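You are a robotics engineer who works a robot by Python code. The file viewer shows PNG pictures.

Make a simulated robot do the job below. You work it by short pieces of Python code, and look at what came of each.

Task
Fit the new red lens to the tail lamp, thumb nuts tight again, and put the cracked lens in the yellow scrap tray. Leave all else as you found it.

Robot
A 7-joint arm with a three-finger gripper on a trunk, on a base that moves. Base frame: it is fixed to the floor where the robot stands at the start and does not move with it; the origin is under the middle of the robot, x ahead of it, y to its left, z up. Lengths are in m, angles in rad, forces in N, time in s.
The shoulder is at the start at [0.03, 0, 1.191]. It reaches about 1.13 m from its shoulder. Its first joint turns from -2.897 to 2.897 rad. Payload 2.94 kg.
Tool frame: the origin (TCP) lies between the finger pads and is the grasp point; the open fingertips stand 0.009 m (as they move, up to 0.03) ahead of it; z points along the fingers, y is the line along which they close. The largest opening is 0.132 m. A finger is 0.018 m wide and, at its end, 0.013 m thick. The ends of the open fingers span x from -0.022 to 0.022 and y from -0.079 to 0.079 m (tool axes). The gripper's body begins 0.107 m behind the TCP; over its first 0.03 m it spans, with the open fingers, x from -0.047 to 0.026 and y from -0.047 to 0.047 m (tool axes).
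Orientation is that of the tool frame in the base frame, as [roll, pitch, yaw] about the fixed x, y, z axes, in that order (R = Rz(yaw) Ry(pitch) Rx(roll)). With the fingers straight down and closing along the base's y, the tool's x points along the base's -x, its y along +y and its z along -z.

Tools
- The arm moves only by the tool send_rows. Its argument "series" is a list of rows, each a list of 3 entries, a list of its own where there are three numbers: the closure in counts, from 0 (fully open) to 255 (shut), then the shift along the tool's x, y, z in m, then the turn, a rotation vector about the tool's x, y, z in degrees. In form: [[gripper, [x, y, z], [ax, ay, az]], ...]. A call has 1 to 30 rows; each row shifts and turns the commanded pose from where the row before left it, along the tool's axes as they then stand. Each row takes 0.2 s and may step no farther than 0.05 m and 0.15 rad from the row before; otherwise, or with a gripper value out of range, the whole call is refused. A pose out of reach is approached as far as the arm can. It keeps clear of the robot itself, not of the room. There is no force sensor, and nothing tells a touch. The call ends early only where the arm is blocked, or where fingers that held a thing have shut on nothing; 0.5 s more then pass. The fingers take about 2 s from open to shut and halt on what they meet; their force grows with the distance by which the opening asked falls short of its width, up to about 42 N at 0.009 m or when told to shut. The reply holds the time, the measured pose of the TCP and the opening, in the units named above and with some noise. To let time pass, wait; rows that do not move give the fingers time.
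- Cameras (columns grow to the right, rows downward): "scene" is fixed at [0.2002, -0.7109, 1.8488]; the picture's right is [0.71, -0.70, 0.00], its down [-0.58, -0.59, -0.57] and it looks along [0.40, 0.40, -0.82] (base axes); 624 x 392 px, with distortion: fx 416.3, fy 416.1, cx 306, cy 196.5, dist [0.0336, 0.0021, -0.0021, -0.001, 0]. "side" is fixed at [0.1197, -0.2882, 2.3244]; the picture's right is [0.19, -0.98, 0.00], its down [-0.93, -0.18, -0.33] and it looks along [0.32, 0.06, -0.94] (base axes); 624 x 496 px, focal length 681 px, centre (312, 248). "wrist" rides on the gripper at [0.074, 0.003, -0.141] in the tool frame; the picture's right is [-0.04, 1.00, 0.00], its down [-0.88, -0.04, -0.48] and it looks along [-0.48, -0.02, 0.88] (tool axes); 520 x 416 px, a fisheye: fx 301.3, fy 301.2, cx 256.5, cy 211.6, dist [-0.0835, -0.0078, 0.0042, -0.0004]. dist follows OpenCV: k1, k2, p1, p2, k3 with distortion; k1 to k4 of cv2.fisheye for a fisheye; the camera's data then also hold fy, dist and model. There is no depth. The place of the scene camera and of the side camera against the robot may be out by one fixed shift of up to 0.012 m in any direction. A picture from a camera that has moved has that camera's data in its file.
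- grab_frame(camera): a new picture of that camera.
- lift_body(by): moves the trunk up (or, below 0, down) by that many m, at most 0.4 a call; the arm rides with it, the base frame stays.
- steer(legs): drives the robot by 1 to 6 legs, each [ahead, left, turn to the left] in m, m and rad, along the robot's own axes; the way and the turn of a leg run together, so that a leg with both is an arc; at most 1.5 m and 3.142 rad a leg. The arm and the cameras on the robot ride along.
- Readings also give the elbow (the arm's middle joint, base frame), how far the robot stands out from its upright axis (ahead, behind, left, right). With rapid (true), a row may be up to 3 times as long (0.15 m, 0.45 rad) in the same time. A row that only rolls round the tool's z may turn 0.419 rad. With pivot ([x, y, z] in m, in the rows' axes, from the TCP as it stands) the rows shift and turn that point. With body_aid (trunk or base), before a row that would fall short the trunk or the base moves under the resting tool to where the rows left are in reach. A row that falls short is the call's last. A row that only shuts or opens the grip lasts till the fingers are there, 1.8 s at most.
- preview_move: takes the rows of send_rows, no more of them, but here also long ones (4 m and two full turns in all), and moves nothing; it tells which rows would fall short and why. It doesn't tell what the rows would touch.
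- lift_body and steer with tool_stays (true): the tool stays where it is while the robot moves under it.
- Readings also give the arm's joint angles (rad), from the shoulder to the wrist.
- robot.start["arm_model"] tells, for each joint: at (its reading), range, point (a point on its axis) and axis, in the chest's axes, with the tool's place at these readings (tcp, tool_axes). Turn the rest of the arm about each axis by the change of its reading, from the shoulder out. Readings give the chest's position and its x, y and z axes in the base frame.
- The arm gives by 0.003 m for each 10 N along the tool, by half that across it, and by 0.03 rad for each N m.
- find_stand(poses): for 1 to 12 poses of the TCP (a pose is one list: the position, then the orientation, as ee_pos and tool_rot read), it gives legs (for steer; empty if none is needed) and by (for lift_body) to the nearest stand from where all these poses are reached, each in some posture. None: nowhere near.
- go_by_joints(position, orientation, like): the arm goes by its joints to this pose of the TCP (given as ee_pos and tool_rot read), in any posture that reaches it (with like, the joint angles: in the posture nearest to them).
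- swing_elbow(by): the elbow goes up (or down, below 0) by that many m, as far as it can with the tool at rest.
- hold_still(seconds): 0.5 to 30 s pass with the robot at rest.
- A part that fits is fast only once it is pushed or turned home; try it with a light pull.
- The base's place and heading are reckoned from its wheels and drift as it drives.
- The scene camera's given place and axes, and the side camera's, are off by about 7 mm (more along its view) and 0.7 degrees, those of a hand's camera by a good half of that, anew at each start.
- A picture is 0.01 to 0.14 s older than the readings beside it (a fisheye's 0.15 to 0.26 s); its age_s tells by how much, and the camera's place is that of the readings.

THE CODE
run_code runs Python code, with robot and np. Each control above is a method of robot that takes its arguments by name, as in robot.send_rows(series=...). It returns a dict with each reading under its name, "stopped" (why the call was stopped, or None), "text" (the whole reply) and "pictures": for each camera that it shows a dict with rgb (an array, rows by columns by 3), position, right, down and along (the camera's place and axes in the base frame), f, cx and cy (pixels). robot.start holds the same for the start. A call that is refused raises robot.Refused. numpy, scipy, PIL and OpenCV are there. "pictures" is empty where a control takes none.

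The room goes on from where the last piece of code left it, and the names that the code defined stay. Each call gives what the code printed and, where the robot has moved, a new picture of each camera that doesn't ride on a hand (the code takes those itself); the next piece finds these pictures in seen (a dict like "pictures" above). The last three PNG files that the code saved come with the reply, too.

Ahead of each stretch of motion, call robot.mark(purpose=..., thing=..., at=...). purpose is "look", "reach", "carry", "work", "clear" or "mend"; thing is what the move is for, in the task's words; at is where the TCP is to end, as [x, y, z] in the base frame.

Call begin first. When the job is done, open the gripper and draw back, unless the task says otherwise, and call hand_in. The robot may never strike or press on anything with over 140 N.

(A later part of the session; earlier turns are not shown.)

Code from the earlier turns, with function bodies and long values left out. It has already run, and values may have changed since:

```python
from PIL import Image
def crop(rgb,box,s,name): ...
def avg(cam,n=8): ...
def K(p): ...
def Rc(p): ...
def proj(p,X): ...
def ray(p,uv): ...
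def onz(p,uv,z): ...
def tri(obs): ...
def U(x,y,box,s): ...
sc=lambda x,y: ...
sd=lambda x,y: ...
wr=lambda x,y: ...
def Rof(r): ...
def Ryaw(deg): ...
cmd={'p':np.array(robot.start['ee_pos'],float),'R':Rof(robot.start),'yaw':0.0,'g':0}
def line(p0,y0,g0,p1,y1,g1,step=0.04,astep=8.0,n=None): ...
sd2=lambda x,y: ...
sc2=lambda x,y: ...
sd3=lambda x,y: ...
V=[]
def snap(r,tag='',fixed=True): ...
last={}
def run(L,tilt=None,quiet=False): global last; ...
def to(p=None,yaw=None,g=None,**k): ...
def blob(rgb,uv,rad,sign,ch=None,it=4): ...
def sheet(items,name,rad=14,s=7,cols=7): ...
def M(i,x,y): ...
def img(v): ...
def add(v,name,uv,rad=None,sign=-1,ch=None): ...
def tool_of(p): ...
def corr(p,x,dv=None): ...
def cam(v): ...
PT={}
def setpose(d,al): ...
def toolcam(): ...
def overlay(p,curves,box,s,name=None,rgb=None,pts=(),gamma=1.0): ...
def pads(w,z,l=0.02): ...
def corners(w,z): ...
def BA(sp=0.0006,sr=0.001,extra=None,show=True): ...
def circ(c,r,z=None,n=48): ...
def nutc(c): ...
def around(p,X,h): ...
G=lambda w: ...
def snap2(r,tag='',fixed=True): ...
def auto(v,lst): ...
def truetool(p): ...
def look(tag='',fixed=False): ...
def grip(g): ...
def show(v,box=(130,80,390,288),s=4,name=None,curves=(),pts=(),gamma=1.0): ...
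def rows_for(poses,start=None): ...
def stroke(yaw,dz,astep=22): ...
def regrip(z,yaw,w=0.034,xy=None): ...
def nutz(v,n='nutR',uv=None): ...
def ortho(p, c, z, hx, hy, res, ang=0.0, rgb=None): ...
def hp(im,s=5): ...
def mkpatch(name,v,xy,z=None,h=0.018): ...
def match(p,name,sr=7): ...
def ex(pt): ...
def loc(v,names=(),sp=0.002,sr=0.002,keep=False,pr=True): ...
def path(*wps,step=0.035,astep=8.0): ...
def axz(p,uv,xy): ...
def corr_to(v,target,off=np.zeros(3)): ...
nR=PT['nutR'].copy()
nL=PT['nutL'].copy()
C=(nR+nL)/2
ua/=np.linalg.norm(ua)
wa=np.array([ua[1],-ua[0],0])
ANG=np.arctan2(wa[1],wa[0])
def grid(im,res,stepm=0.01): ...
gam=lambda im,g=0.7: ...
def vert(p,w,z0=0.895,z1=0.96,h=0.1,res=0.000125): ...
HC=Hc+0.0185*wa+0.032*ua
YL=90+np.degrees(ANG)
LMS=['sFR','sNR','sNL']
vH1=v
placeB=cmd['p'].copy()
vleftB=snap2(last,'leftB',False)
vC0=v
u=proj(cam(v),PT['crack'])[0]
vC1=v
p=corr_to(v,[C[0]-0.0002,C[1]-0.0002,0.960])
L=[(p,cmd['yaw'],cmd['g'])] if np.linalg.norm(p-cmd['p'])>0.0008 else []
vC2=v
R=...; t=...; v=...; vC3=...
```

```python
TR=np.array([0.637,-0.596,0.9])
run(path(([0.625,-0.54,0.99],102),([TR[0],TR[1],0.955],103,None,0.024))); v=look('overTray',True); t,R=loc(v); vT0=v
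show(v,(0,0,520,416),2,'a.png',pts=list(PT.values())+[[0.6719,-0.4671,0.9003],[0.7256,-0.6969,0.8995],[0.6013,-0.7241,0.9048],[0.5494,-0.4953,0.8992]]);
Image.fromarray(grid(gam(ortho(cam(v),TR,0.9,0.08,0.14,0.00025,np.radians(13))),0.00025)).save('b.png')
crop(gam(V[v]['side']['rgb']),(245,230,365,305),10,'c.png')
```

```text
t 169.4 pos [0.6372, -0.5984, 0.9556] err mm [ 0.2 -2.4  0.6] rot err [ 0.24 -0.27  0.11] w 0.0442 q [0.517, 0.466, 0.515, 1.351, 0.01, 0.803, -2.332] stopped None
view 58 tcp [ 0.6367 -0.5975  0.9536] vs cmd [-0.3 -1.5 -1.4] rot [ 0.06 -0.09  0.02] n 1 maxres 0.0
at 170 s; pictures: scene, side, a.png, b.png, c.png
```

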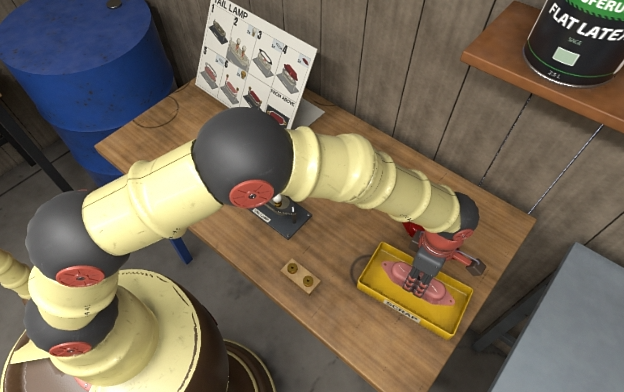

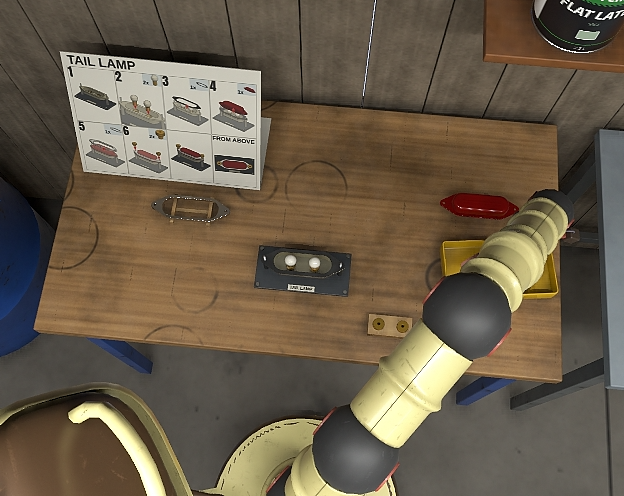

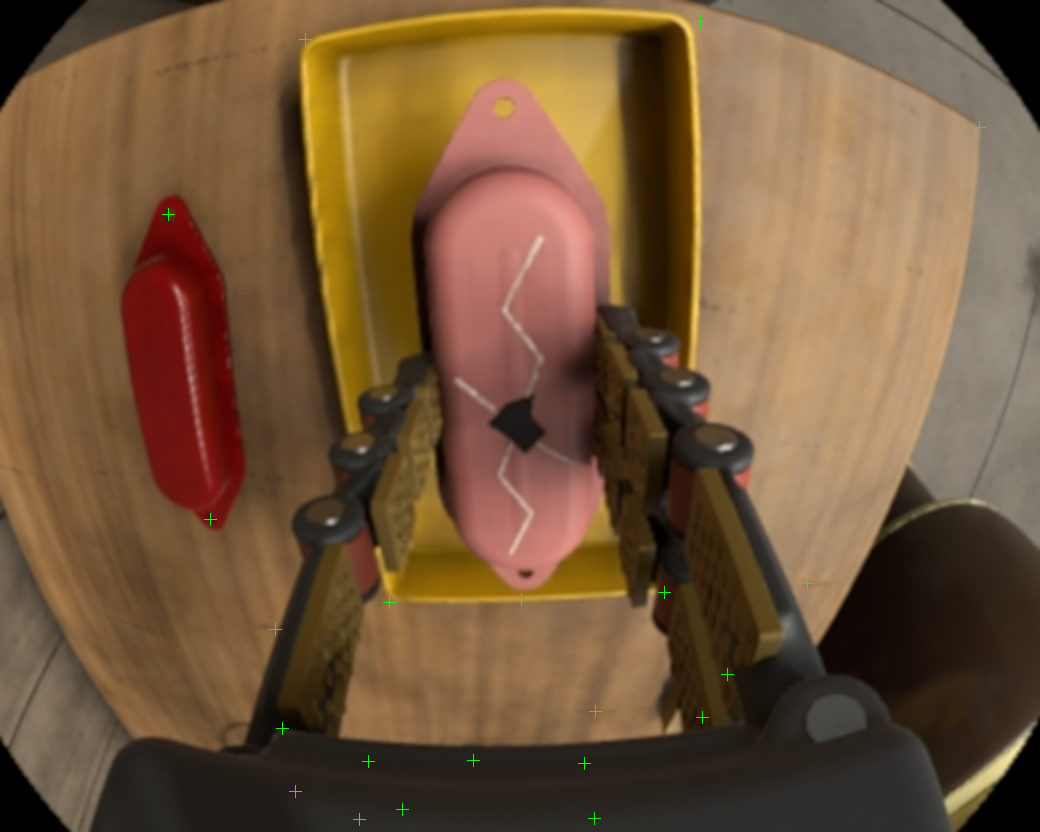

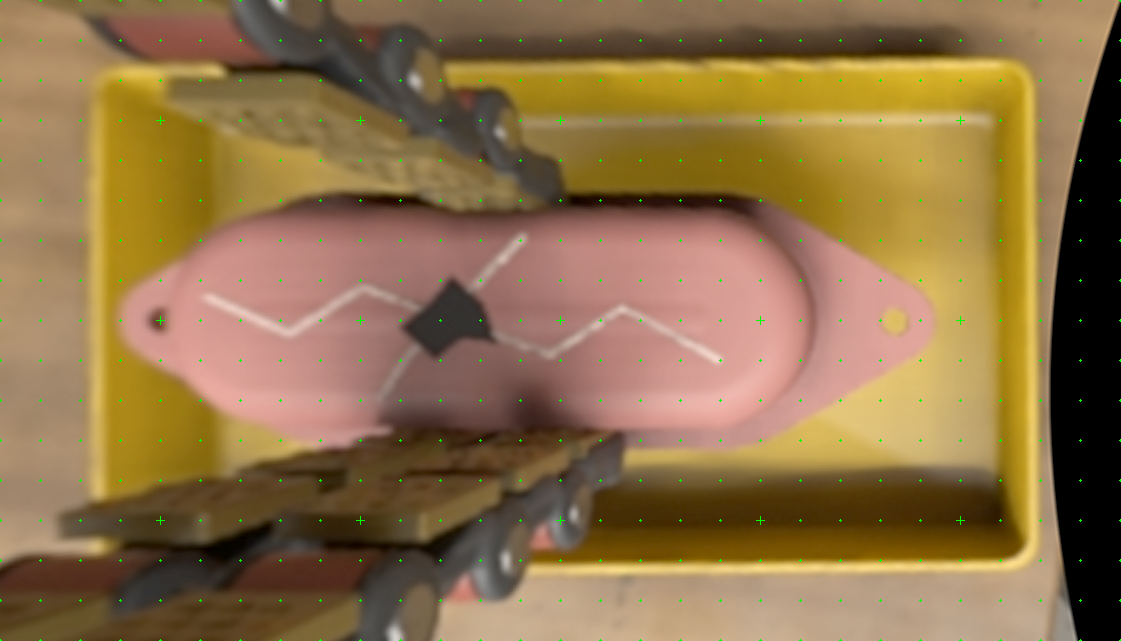

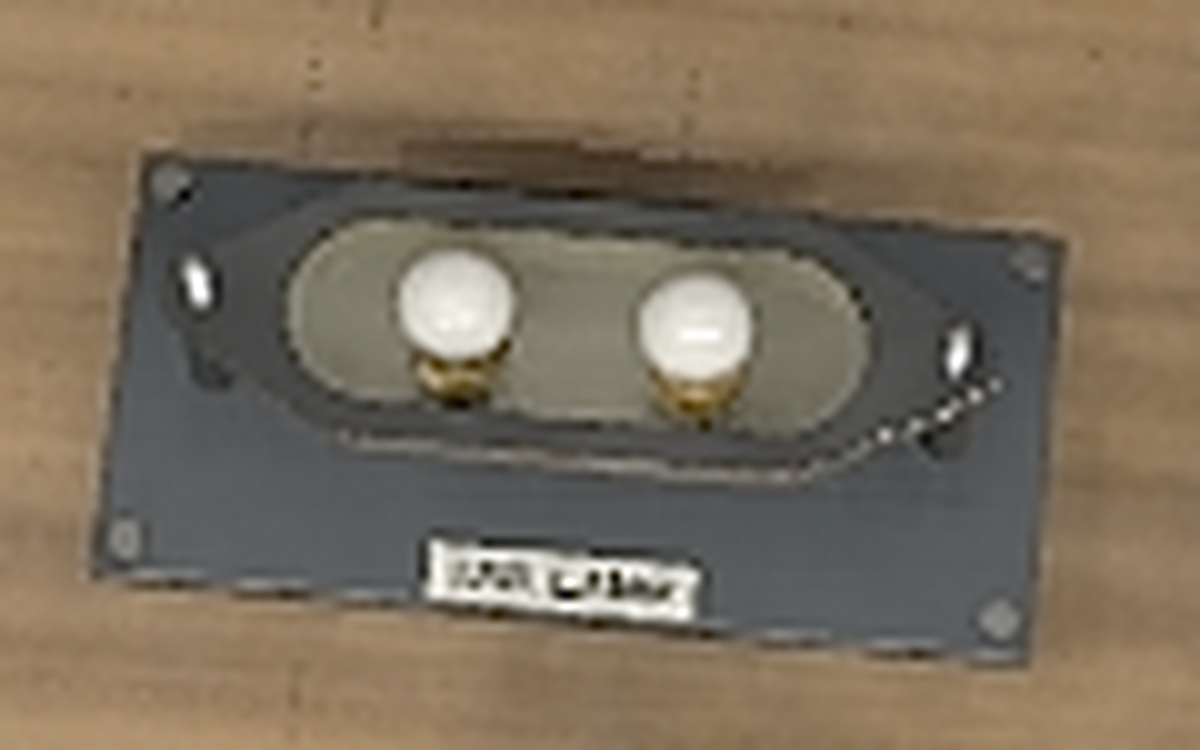

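```python
run(path(([TR[0]+0.001,TR[1],0.91],None,None,0.015),([TR[0]+0.001,TR[1],0.8955],None,None,0.004))); v=look('inTray',True); t,R=loc(v); vT1=v
print(tool_of(V[vT0]['raw'])[0],tool_of(V[v]['raw'])[0])
show(v,(0,0,520,416),2,'a.png');
```

```text
t 172.0 pos [0.6375, -0.5958, 0.8986] err mm [-0.5  0.2  3.1] rot err [ 0.3  -0.02 -0.01] w 0.0442 q [0.513, 0.538, 0.546, 1.328, 0.007, 0.724, -2.325] stopped None
no landmarks
[ 0.6369 -0.5983  0.9537] [ 0.6384 -0.5958  0.8992]
at 172 s; pictures: scene, side, a.png
```

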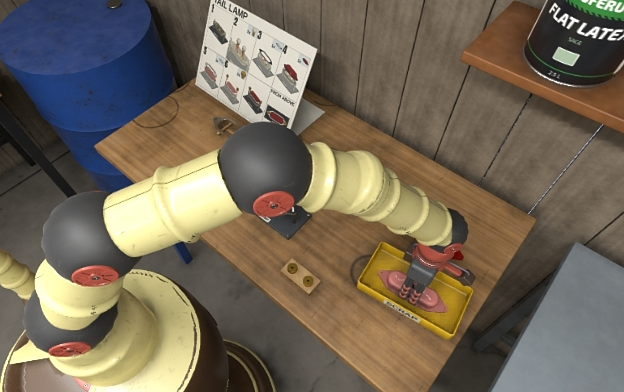

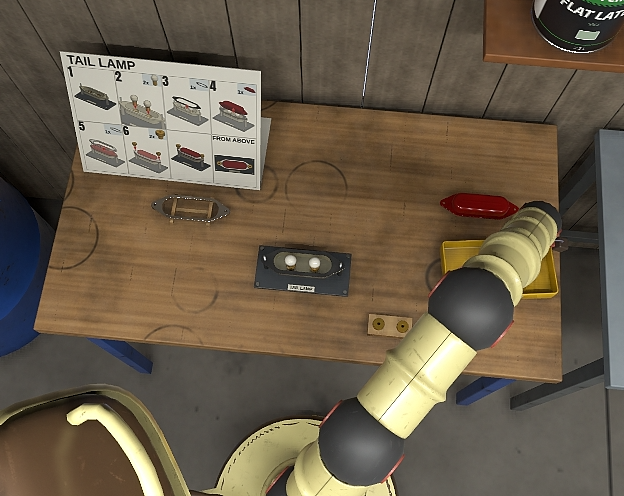

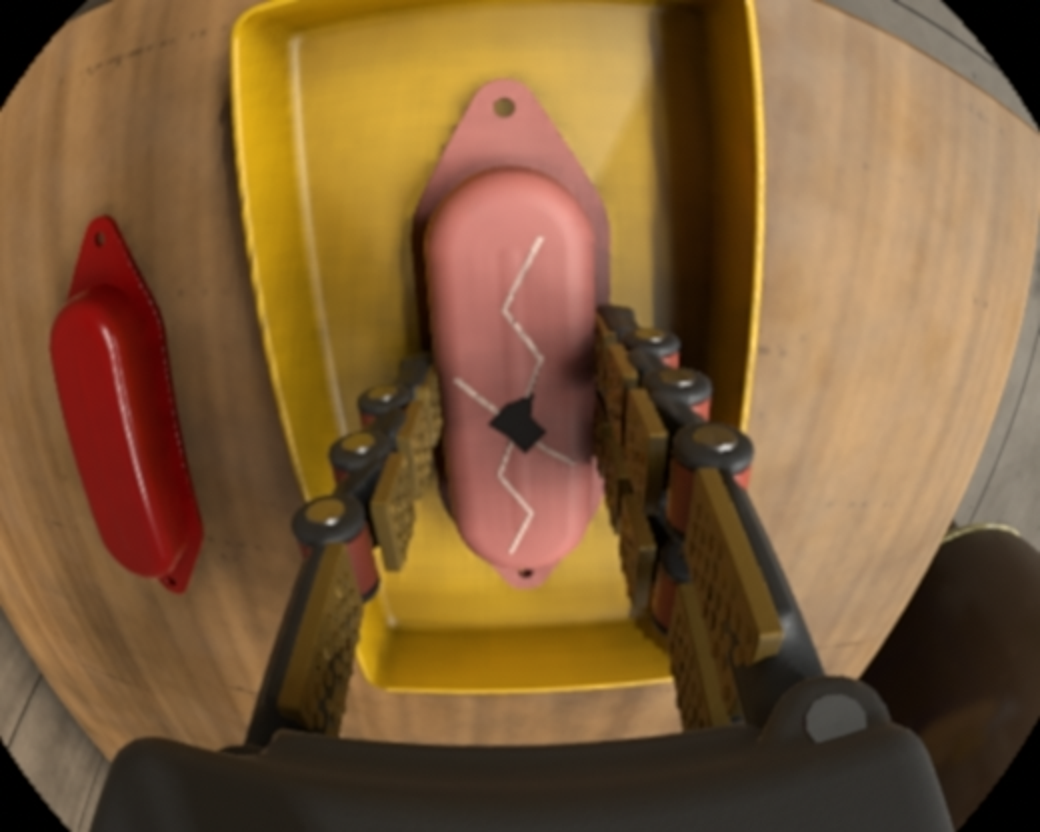

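```python
NL=(PT['lensL']+PT['lensR'])/2
robot.mark(purpose='clear',thing='cracked lens',at=[float(TR[0]),float(TR[1]),0.95])
L1=[(cmd['p'].copy(),cmd['yaw'],G(0.06))]+path((cmd['p']+[0,0,0.055],None,G(0.06),0.02))
run(L1)
robot.mark(purpose='reach',thing='new red lens',at=[float(NL[0]),float(NL[1]),0.895])
L=path(([0.665,-0.586,0.965],102,G(0.064)),([NL[0]-0.02,NL[1]-0.006,0.962],96.5),([NL[0],NL[1],0.925],95.7,None,0.022))
print(robot.preview_move(series=rows_for([(p,Ryaw(y),g) for p,y,g in L]))['text'])
run(L); v=look('aboveNew',True); t,R=loc(v); vN0=v
show(v,(0,0,520,416),3,'a.png',pts=list(PT.values()));
```

```text
t 174.9 pos [0.6358, -0.5975, 0.9544] err mm [-2.2 -1.5  3.9] rot err [ 0.3  -0.02 -0.01] w 0.0599 q [0.517, 0.463, 0.515, 1.354, 0.007, 0.805, -2.328] stopped None
every row is in reach
t 176.8 pos [0.7877, -0.5433, 0.9261] err mm [-1.1 -0.6  1.1] rot err [ 0.02 -0.2   0.13] w 0.0638 q [0.353, 0.801, 0.368, 0.993, 0.003, 0.972, -2.037] stopped None
view 60 tcp [ 0.7867 -0.5425  0.9255] vs cmd [-2.1  0.2  0.5] rot [ 0.03 -0.04  0.14] n 1 maxres 0.0
at 177 s; pictures: scene, side, a.png
```

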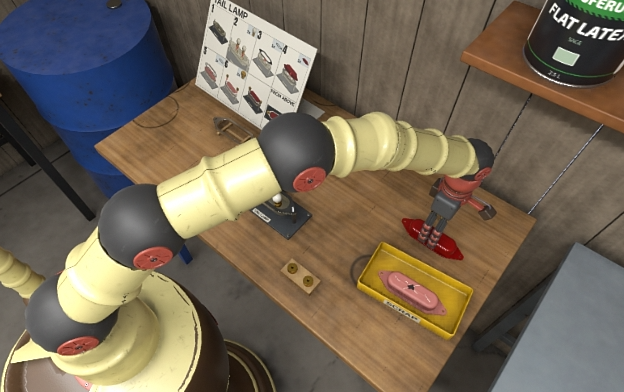

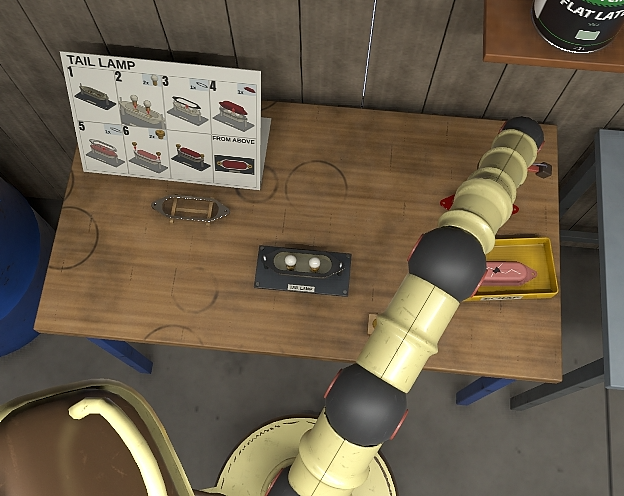

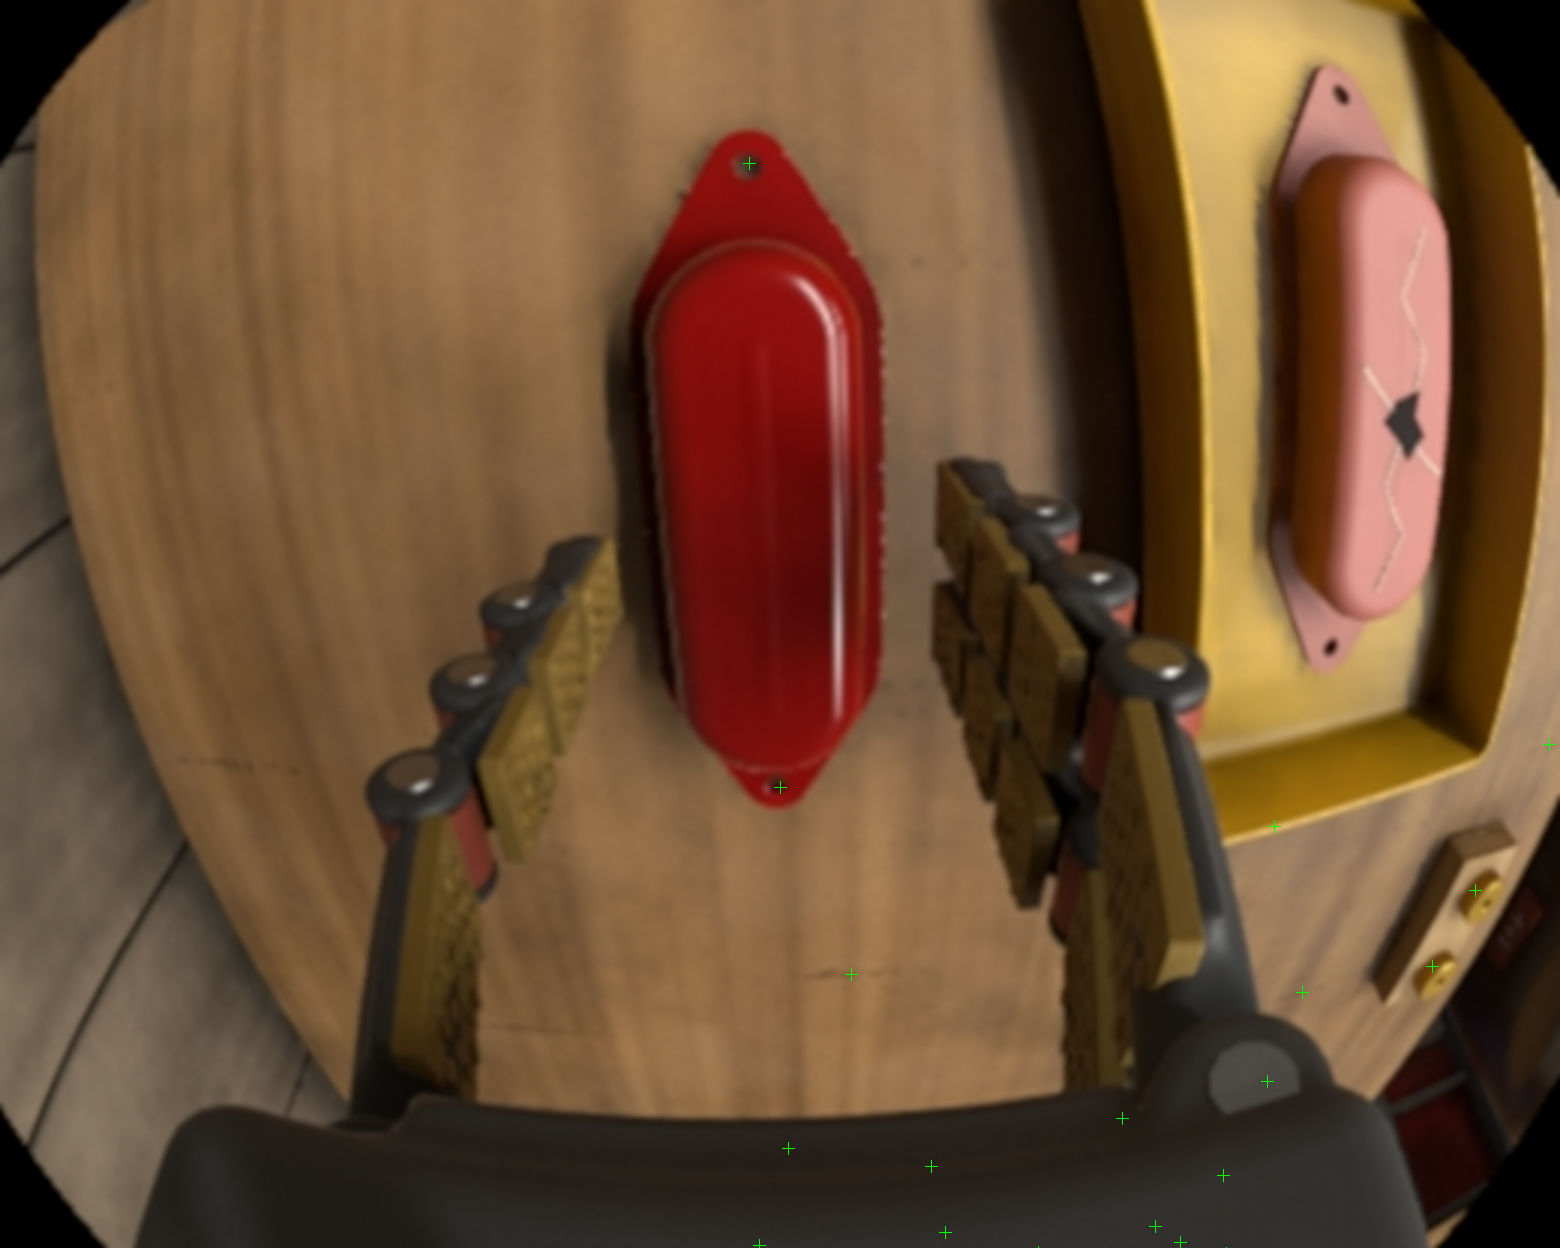

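```python
SP=0.1642
def two(uv1,uv2):
    tc=toolcam(); a=onz(tc,uv1,0.05); b=onz(tc,uv2,0.05); k=SP/np.linalg.norm(a-b); a=tc['position']+(a-tc['position'])*k; b=tc['position']+(b-tc['position'])*k
    d=a-b; return (a+b)/2,np.degrees(np.arctan2(d[1],d[0])),a,b
RED=[-1,0.6,0.6]
o1=blob(img(vT1),wr(504,106),9,1,RED); o2=blob(img(vT1),wr(526,573),6,1,RED)
o1b=blob(img(vT0),wr(504,107),9,1,[0,1,-1]); o2b=blob(img(vT0),wr(526,573),6,1,RED)
print('old',two(o1,o2),two(o1b,o2b))
n1=blob(img(vN0),U(747,166,(0,0),3),8,1,RED); n2=blob(img(vN0),U(776,787,(0,0),3),5,1,RED)
c,a,_,_=two(n1,n2); print('new',c,a)
p=cmd['p']+cmd['R']@(c-[0,0,0.0335]); print(p)
sheet([(img(vT1),o1,''),(img(vT1),o2,''),(img(vT0),o1b,''),(img(vT0),o2b,''),(img(vN0),n1,''),(img(vN0),n2,'')],'a.png',cols=6,s=9)
```

```text
old (array([-0.0008,  0.0003,  0.0325]), np.float64(0.0860506180742897), array([0.0813, 0.0004, 0.0325]), array([-0.0829,  0.0002,  0.0325])) (array([-0.0008,  0.    ,  0.032 ]), np.float64(0.138558443552945), array([0.0813, 0.0002, 0.032 ]), array([-0.0829, -0.0002,  0.032 ]))
new [-0.0004 -0.0029  0.0654] 0.39395762430056236
[ 0.7917 -0.5419  0.8931]
at 177 s; pictures: a.png
```

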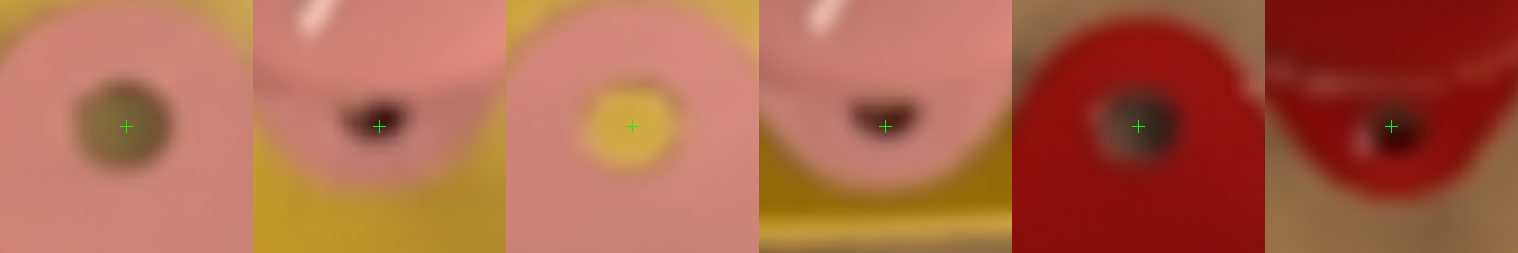

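```python
run(path((p,95.35,None,0.008))); v=look('atNew'); vN1=v
def holes(v):
    a=blob(img(v),o1,9,1,RED); b=blob(img(v),o2,6,1,RED); return a,b
n1,n2=holes(v); c,a,_,_=two(n1,n2); print('new',c,a)
d=cmd['R']@(c-[-0.0004,0,0.0328]); print(d)
p=cmd['p']+d if 0.001<np.linalg.norm(d)<0.005 else cmd['p'].copy()
run(([(p,cmd['yaw'],cmd['g'])] if np.any(p!=cmd['p']) else [])+[(p,cmd['yaw'],G(0.037))]); v=look('gripNew'); vN2=v
n1,n2=holes(v); c,a,_,_=two(n1,n2); print('new',c,a)
show(v,(0,0,520,416),2,'a.png');
```

```text
t 178.8 pos [0.7909, -0.5416, 0.8955] err mm [-0.8  0.3  2.4] rot err [ 0.24 -0.13  0.08] w 0.0638 q [0.347, 0.848, 0.375, 0.97, 0.005, 0.941, -2.026] stopped None
new [0.0008 0.001  0.0339] -0.11103777692327314
[-0.0009 -0.0013 -0.0011]
t 181.1 pos [0.7911, -0.5425, 0.8935] err mm [0.3 0.7 1.5] rot err [ 0.23 -0.01  0.08] w 0.0439 q [0.351, 0.848, 0.377, 0.97, 0.005, 0.942, -2.028] stopped None
new [ 0.0004 -0.0001  0.0327] -0.21730032943278318
at 182 s; pictures: scene, side, a.png
```

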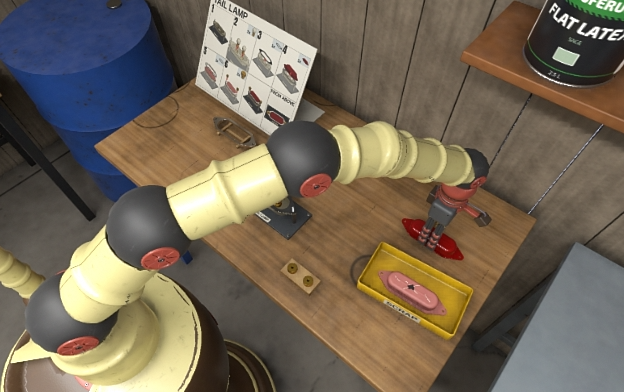

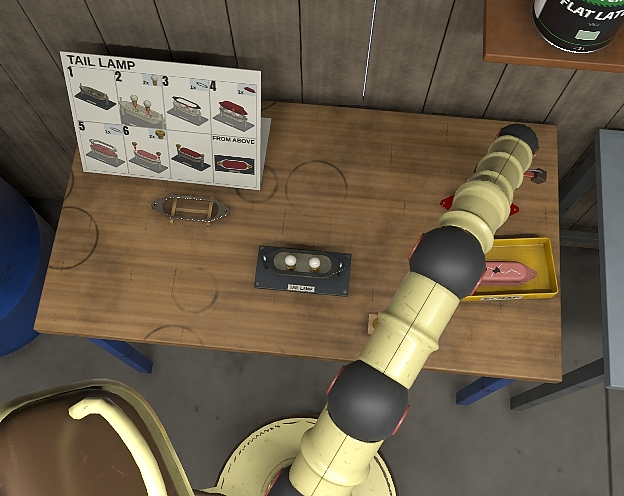

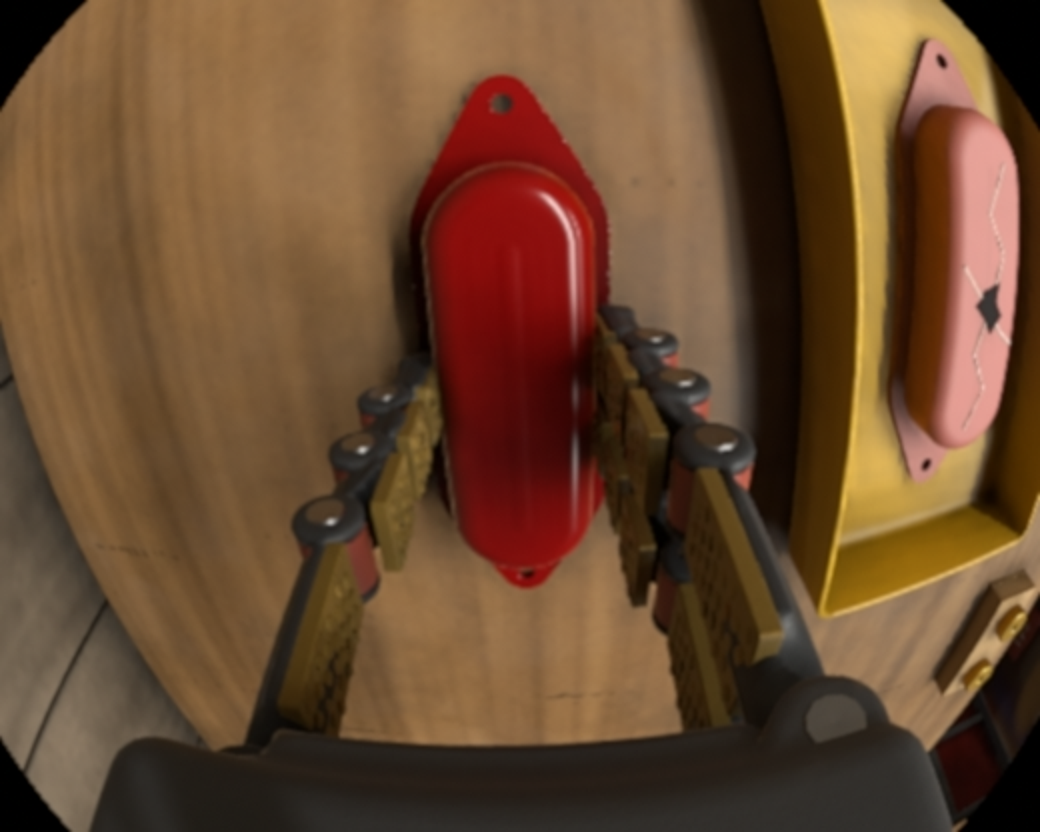

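```python
robot.mark(purpose='carry',thing='new red lens',at=[float(C[0]),float(C[1]),0.96])
p0=cmd['p'].copy()
run(path((p0+[0,0,0.012],None,None,0.006),(p0+[0,0.004,0.055],None,None,0.022),([0.76,-0.49,0.98],),([0.615,-0.25,1.008],YL))); v=look('way'); t,R=loc(v,['sNR','sNL']); vN3=v
run(path(([C[0]+0.008,C[1]-0.01,1.004],None,None,0.028),([C[0]+0.0007,C[1],0.987],None,None,0.008))); v=look('overStuds',True); t,R=loc(v,['sFR','sNR']); vN4=v
show(vN3,(0,0,520,416),2,'a.png',pts=list(PT.values()));
tips=[np.r_[nR[:2],0.9415],np.r_[nL[:2],0.9415]]
show(vN4,(0,0,520,416),3,'b.png',pts=[PT['sFR'],PT['sNR'],PT['sNL']]+tips);
for i in (vN2,vN3,vN4):
    print(two(*holes(i)))
sheet([(img(i),u,str(i)) for i in (vN2,vN3,vN4) for u in holes(i)],'c.png',cols=6,s=9)
```

```text
t 185.8 pos [0.6152, -0.2463, 1.0091] err mm [0.2 3.7 1.1] rot err [ 0.22  0.11 -0.1 ] w 0.0439 q [-0.065, 0.155, 0.574, 1.648, 0.005, 0.761, -1.616] stopped None
view 63 tcp [ 0.6137 -0.2472  1.0099] vs cmd [-1.3  2.8  1.9] rot [-0.01  0.05 -0.12] n 6 maxres 0.5
t 188.6 pos [0.5568, -0.1745, 0.9876] err mm [-0.9 -0.4  0.6] rot err [ 0.22  0.11 -0.1 ] w 0.0439 q [-0.218, 0.079, 0.628, 1.765, 0.007, 0.667, -1.461] stopped None
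view 64 tcp [ 0.5565 -0.1747  0.9881] vs cmd [-1.2 -0.6  1.1] rot [ 0.05  0.04 -0.11] n 6 maxres 0.3
(array([ 0.0004, -0.0001,  0.0327]), np.float64(-0.21730032943278318), array([ 0.0825, -0.0004,  0.0327]), array([-0.0817,  0.0002,  0.0327]))
(array([ 0.0005, -0.0001,  0.0333]), np.float64(-0.24561227346950243), array([ 0.0826, -0.0004,  0.0333]), array([-0.0816,  0.0003,  0.0333]))
(array([0.0005, 0.    , 0.0331]), np.float64(-0.26463850617546625), array([ 0.0826, -0.0004,  0.0331]), array([-0.0816,  0.0004,  0.0331]))
at 189 s; pictures: scene, side, a.png, b.png, c.png
```

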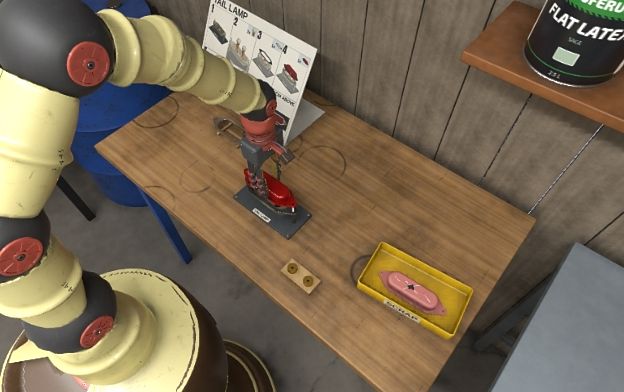

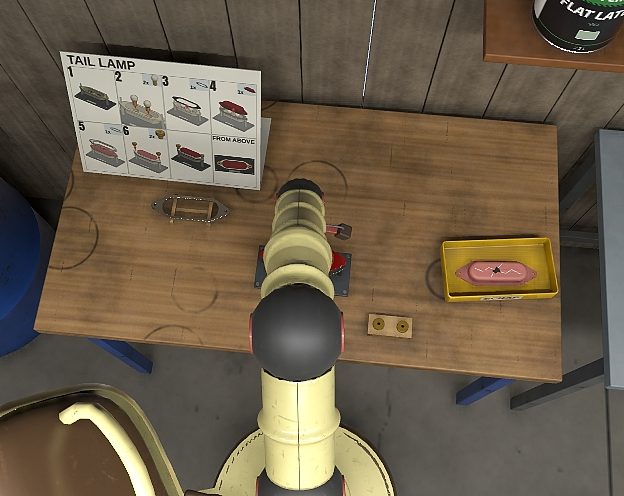

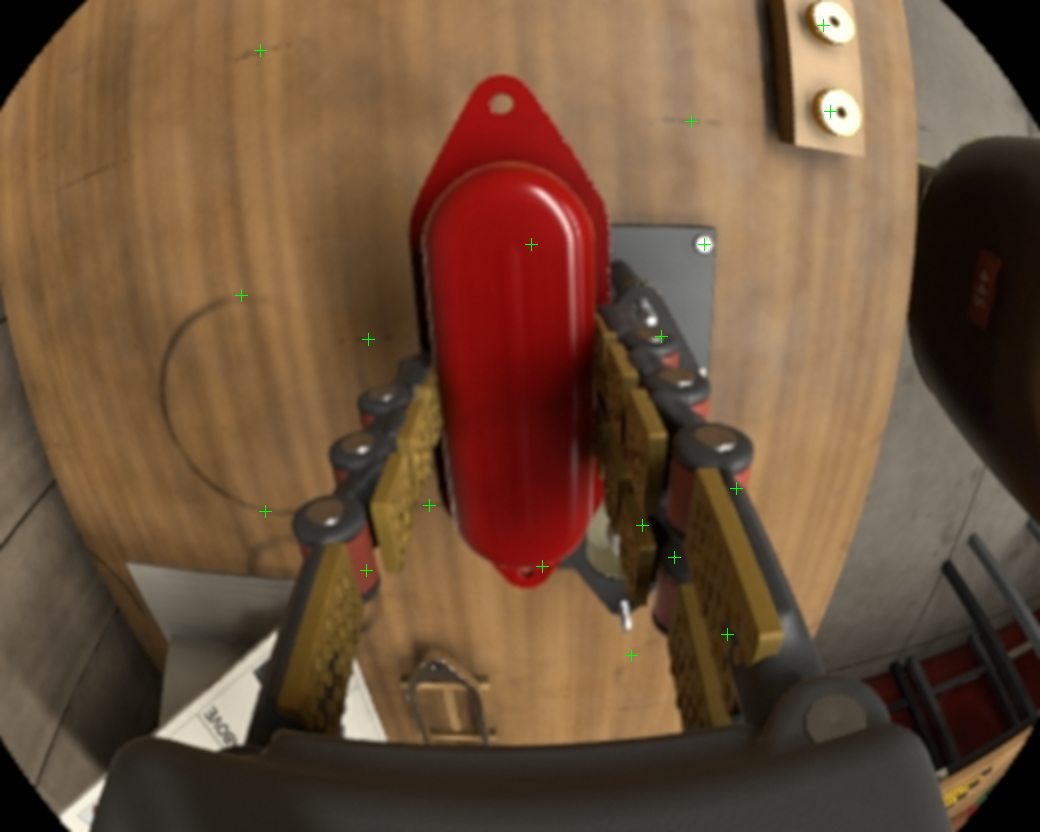

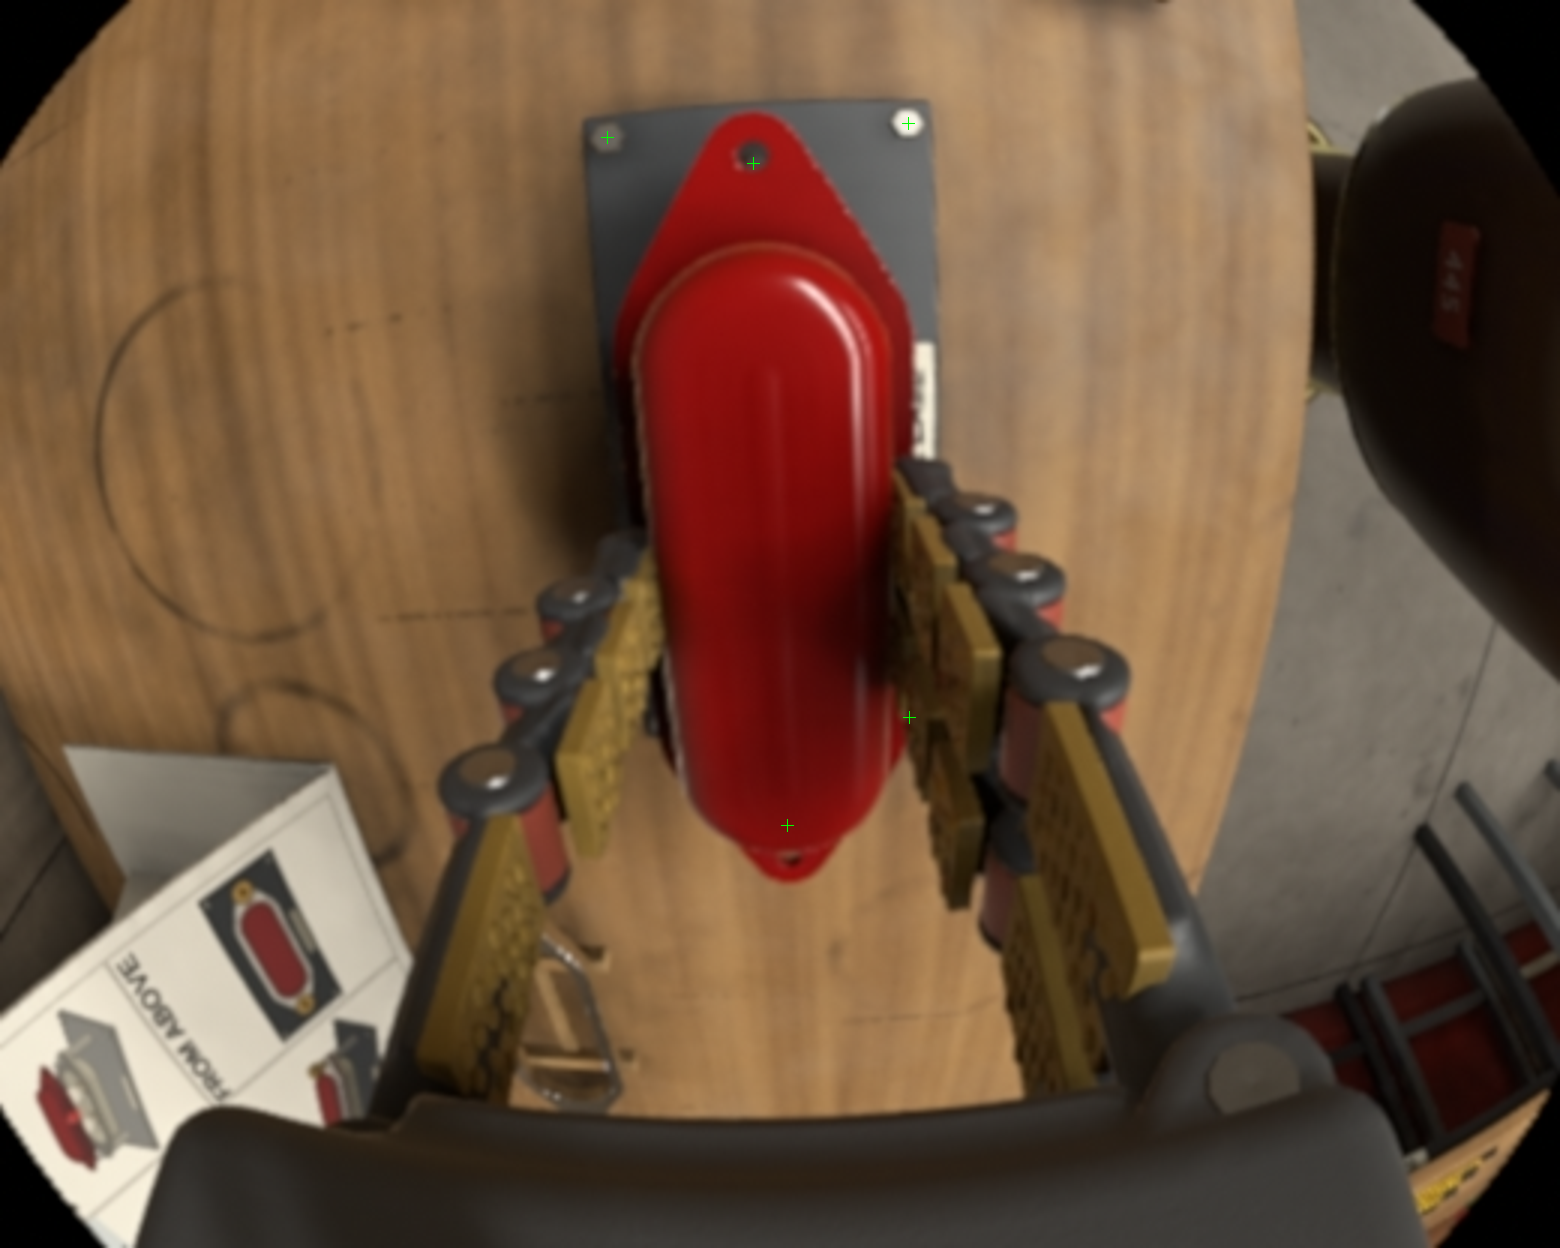

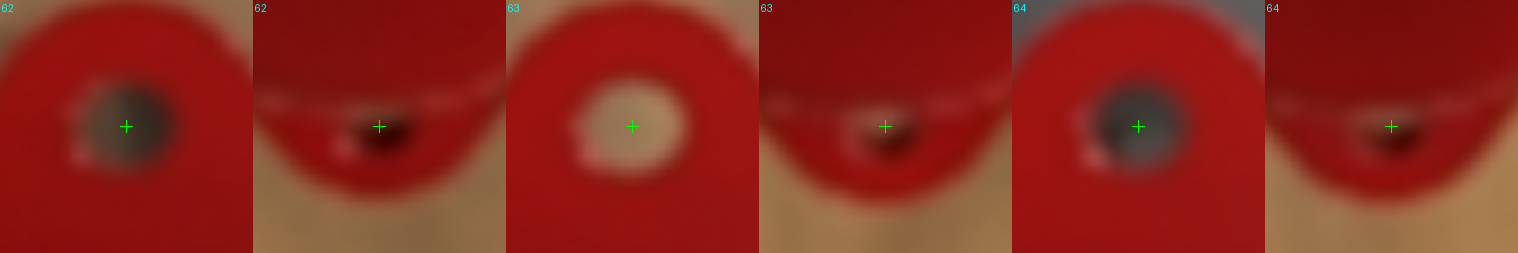

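```python
it=[]
for i in (vC0,vC1,vC2,vN3):
    for X in (tips[0],tips[1]-[0,0,0.004]): it.append((gam(img(i)),proj(cam(i),X)[0],str(i)))
sheet(it,'a.png',cols=4,s=14,rad=12)
_,_,hA,hB=two(*holes(vN3))
def holeerr(v,hA,hB):
    t,R=truetool(cam(v)); a=t+R@hA-tips[0]; b=t+R@hB-tips[1]
    print('R hole (w,u,z) mm',np.round(np.array([a@wa,a@ua,a[2]])*1000,2),' L hole',np.round(np.array([b@wa,b@ua,b[2]])*1000,2)); return a,b
holeerr(vN4,hA,hB)
_,_,oA,oB=two(o1b,o2b); holeerr(vC2,oA,oB); holeerr(vC3,oA,oB)
def toolortho(v,z): return grid(gam(ortho(toolcam(),[0,0],z,0.035,0.1,0.000125,np.pi/2,rgb=img(v))),0.000125)
Image.fromarray(np.vstack([toolortho(vN3,0.033),toolortho(vT0,0.033)])).save('b.png')
```

```text
R hole (w,u,z) mm [-0.3  -1.01 13.3 ]  L hole [-0.7  -1.03 13.44]
R hole (w,u,z) mm [ -0.24   0.44 -13.52]  L hole [ -0.54   0.42 -13.74]
R hole (w,u,z) mm [ 0.68  1.13 30.99]  L hole [ 0.24  1.11 30.76]
at 189 s; pictures: a.png, b.png
```

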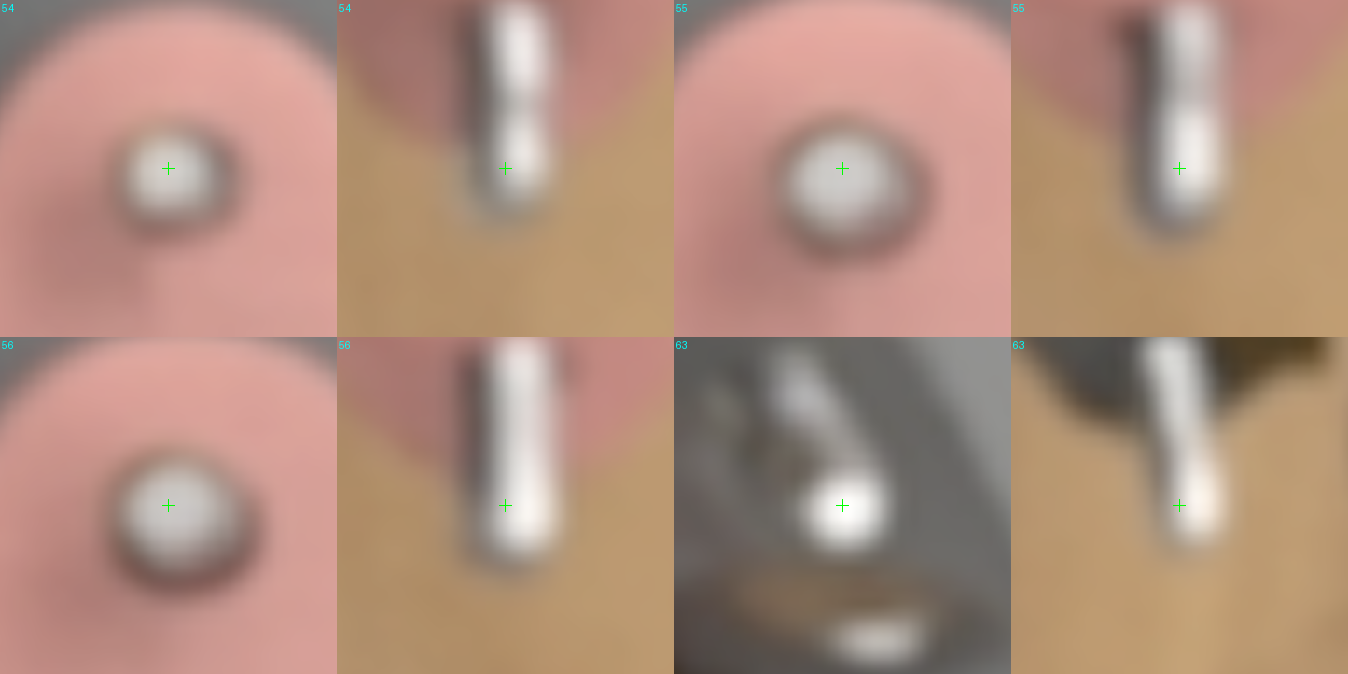

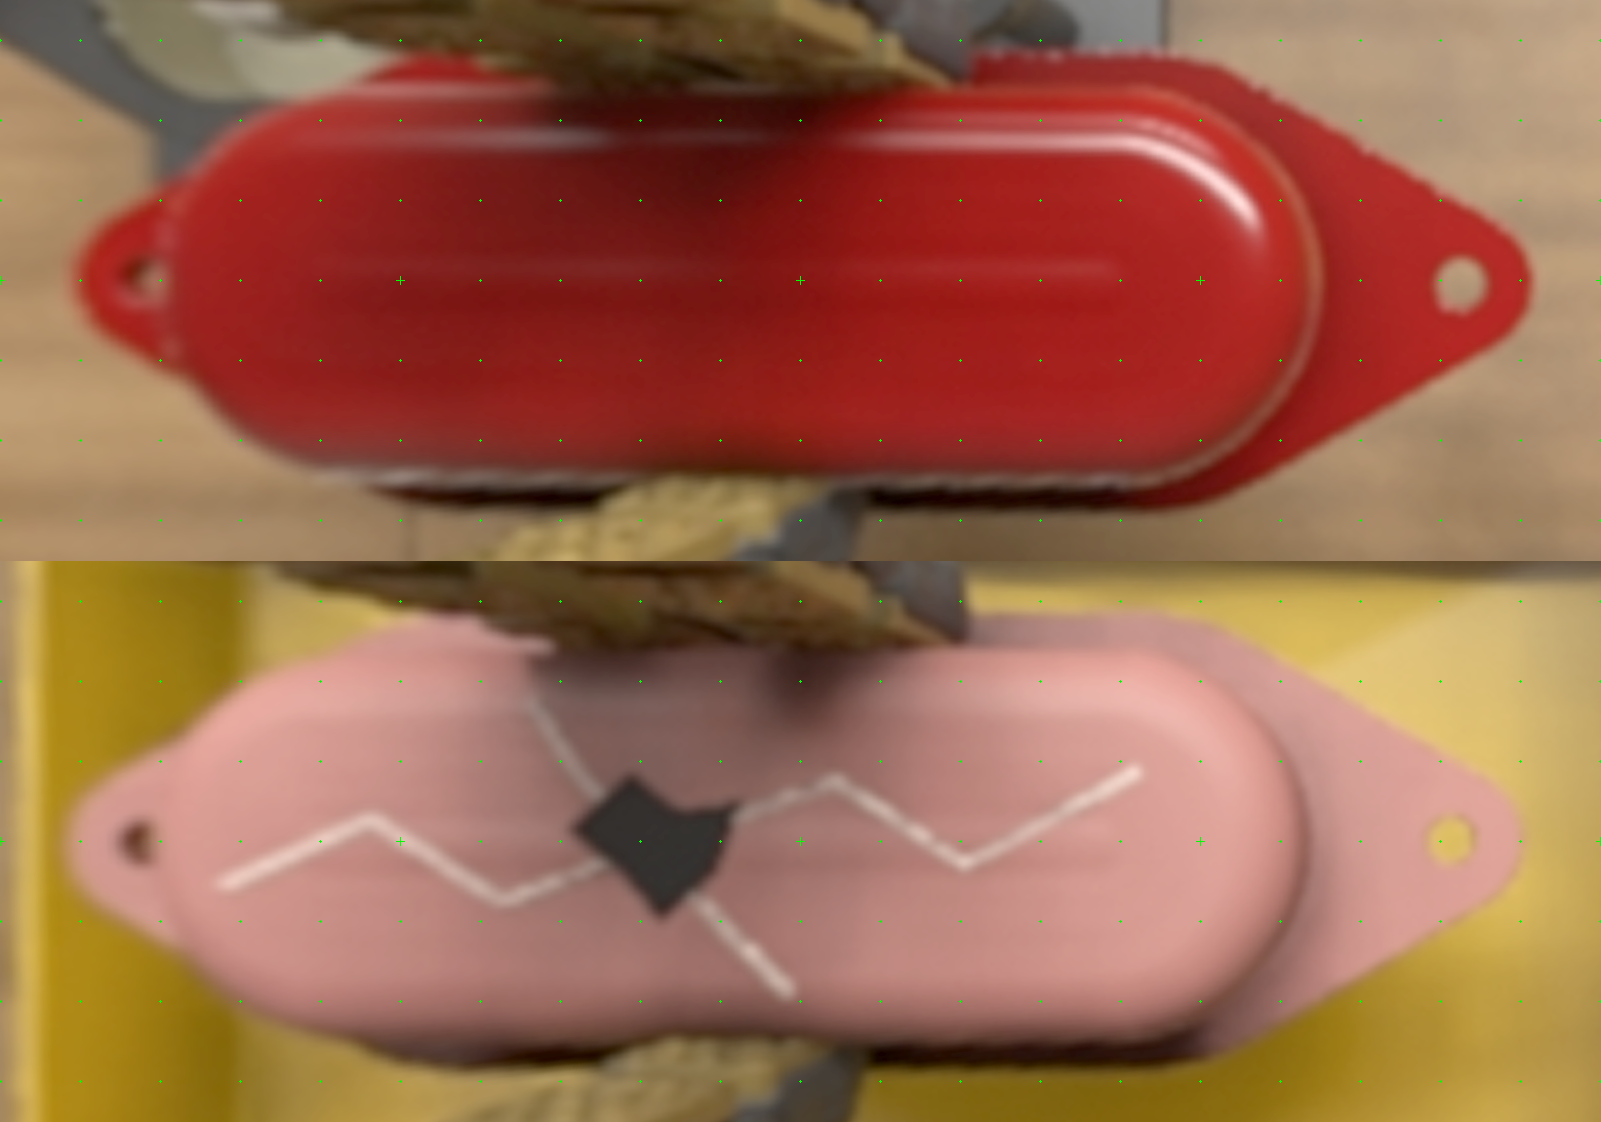

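```python
tips[0]=tips[0]-0.00015*wa+0.0004*ua; tips[1]=tips[1]+0.0004*ua
def fix(v,hA,hB,dz,gain=1.0):
    a,b=holeerr(v,hA,hB); m=(a+b)/2; th=np.degrees(((b-a)@wa)/SP)
    p=cmd['p']-gain*m*[1,1,0]; p[2]=cmd['p'][2]-m[2]+dz
    return p,cmd['yaw']+gain*th,max(np.linalg.norm(a[:2]),np.linalg.norm(b[:2]))
p,y,e=fix(vN4,hA,hB,0.006); print(p-cmd['p'],y)
run(path((p,y,None,0.003))); v=look('near'); loc(v,['sFR','sNR']); vN5=v
p,y,e=fix(v,hA,hB,0.006); print(e)
show(v,(200,20,300,100),10,'a.png',pts=tips,gamma=0.6);
```

```text
R hole (w,u,z) mm [-0.15 -1.41 13.3 ]  L hole [-0.7  -1.43 13.44]
[ 0.0003  0.0015 -0.0074] 95.39717478113268
t 190.0 pos [0.5581, -0.1709, 0.9805] err mm [0.1 1.8 0.9] rot err [0.22 0.11 0.09] w 0.0439 q [-0.223, 0.089, 0.635, 1.759, 0.007, 0.654, -1.457] stopped None
view 65 tcp [ 0.5573 -0.1723  0.9815] vs cmd [-0.7  0.3  1.9] rot [0.03 0.05 0.03] n 6 maxres 0.2
R hole (w,u,z) mm [0.8  0.85 6.71]  L hole [0.4  0.83 6.8 ]
0.001164471549820381
at 191 s; pictures: scene, side, a.png
```

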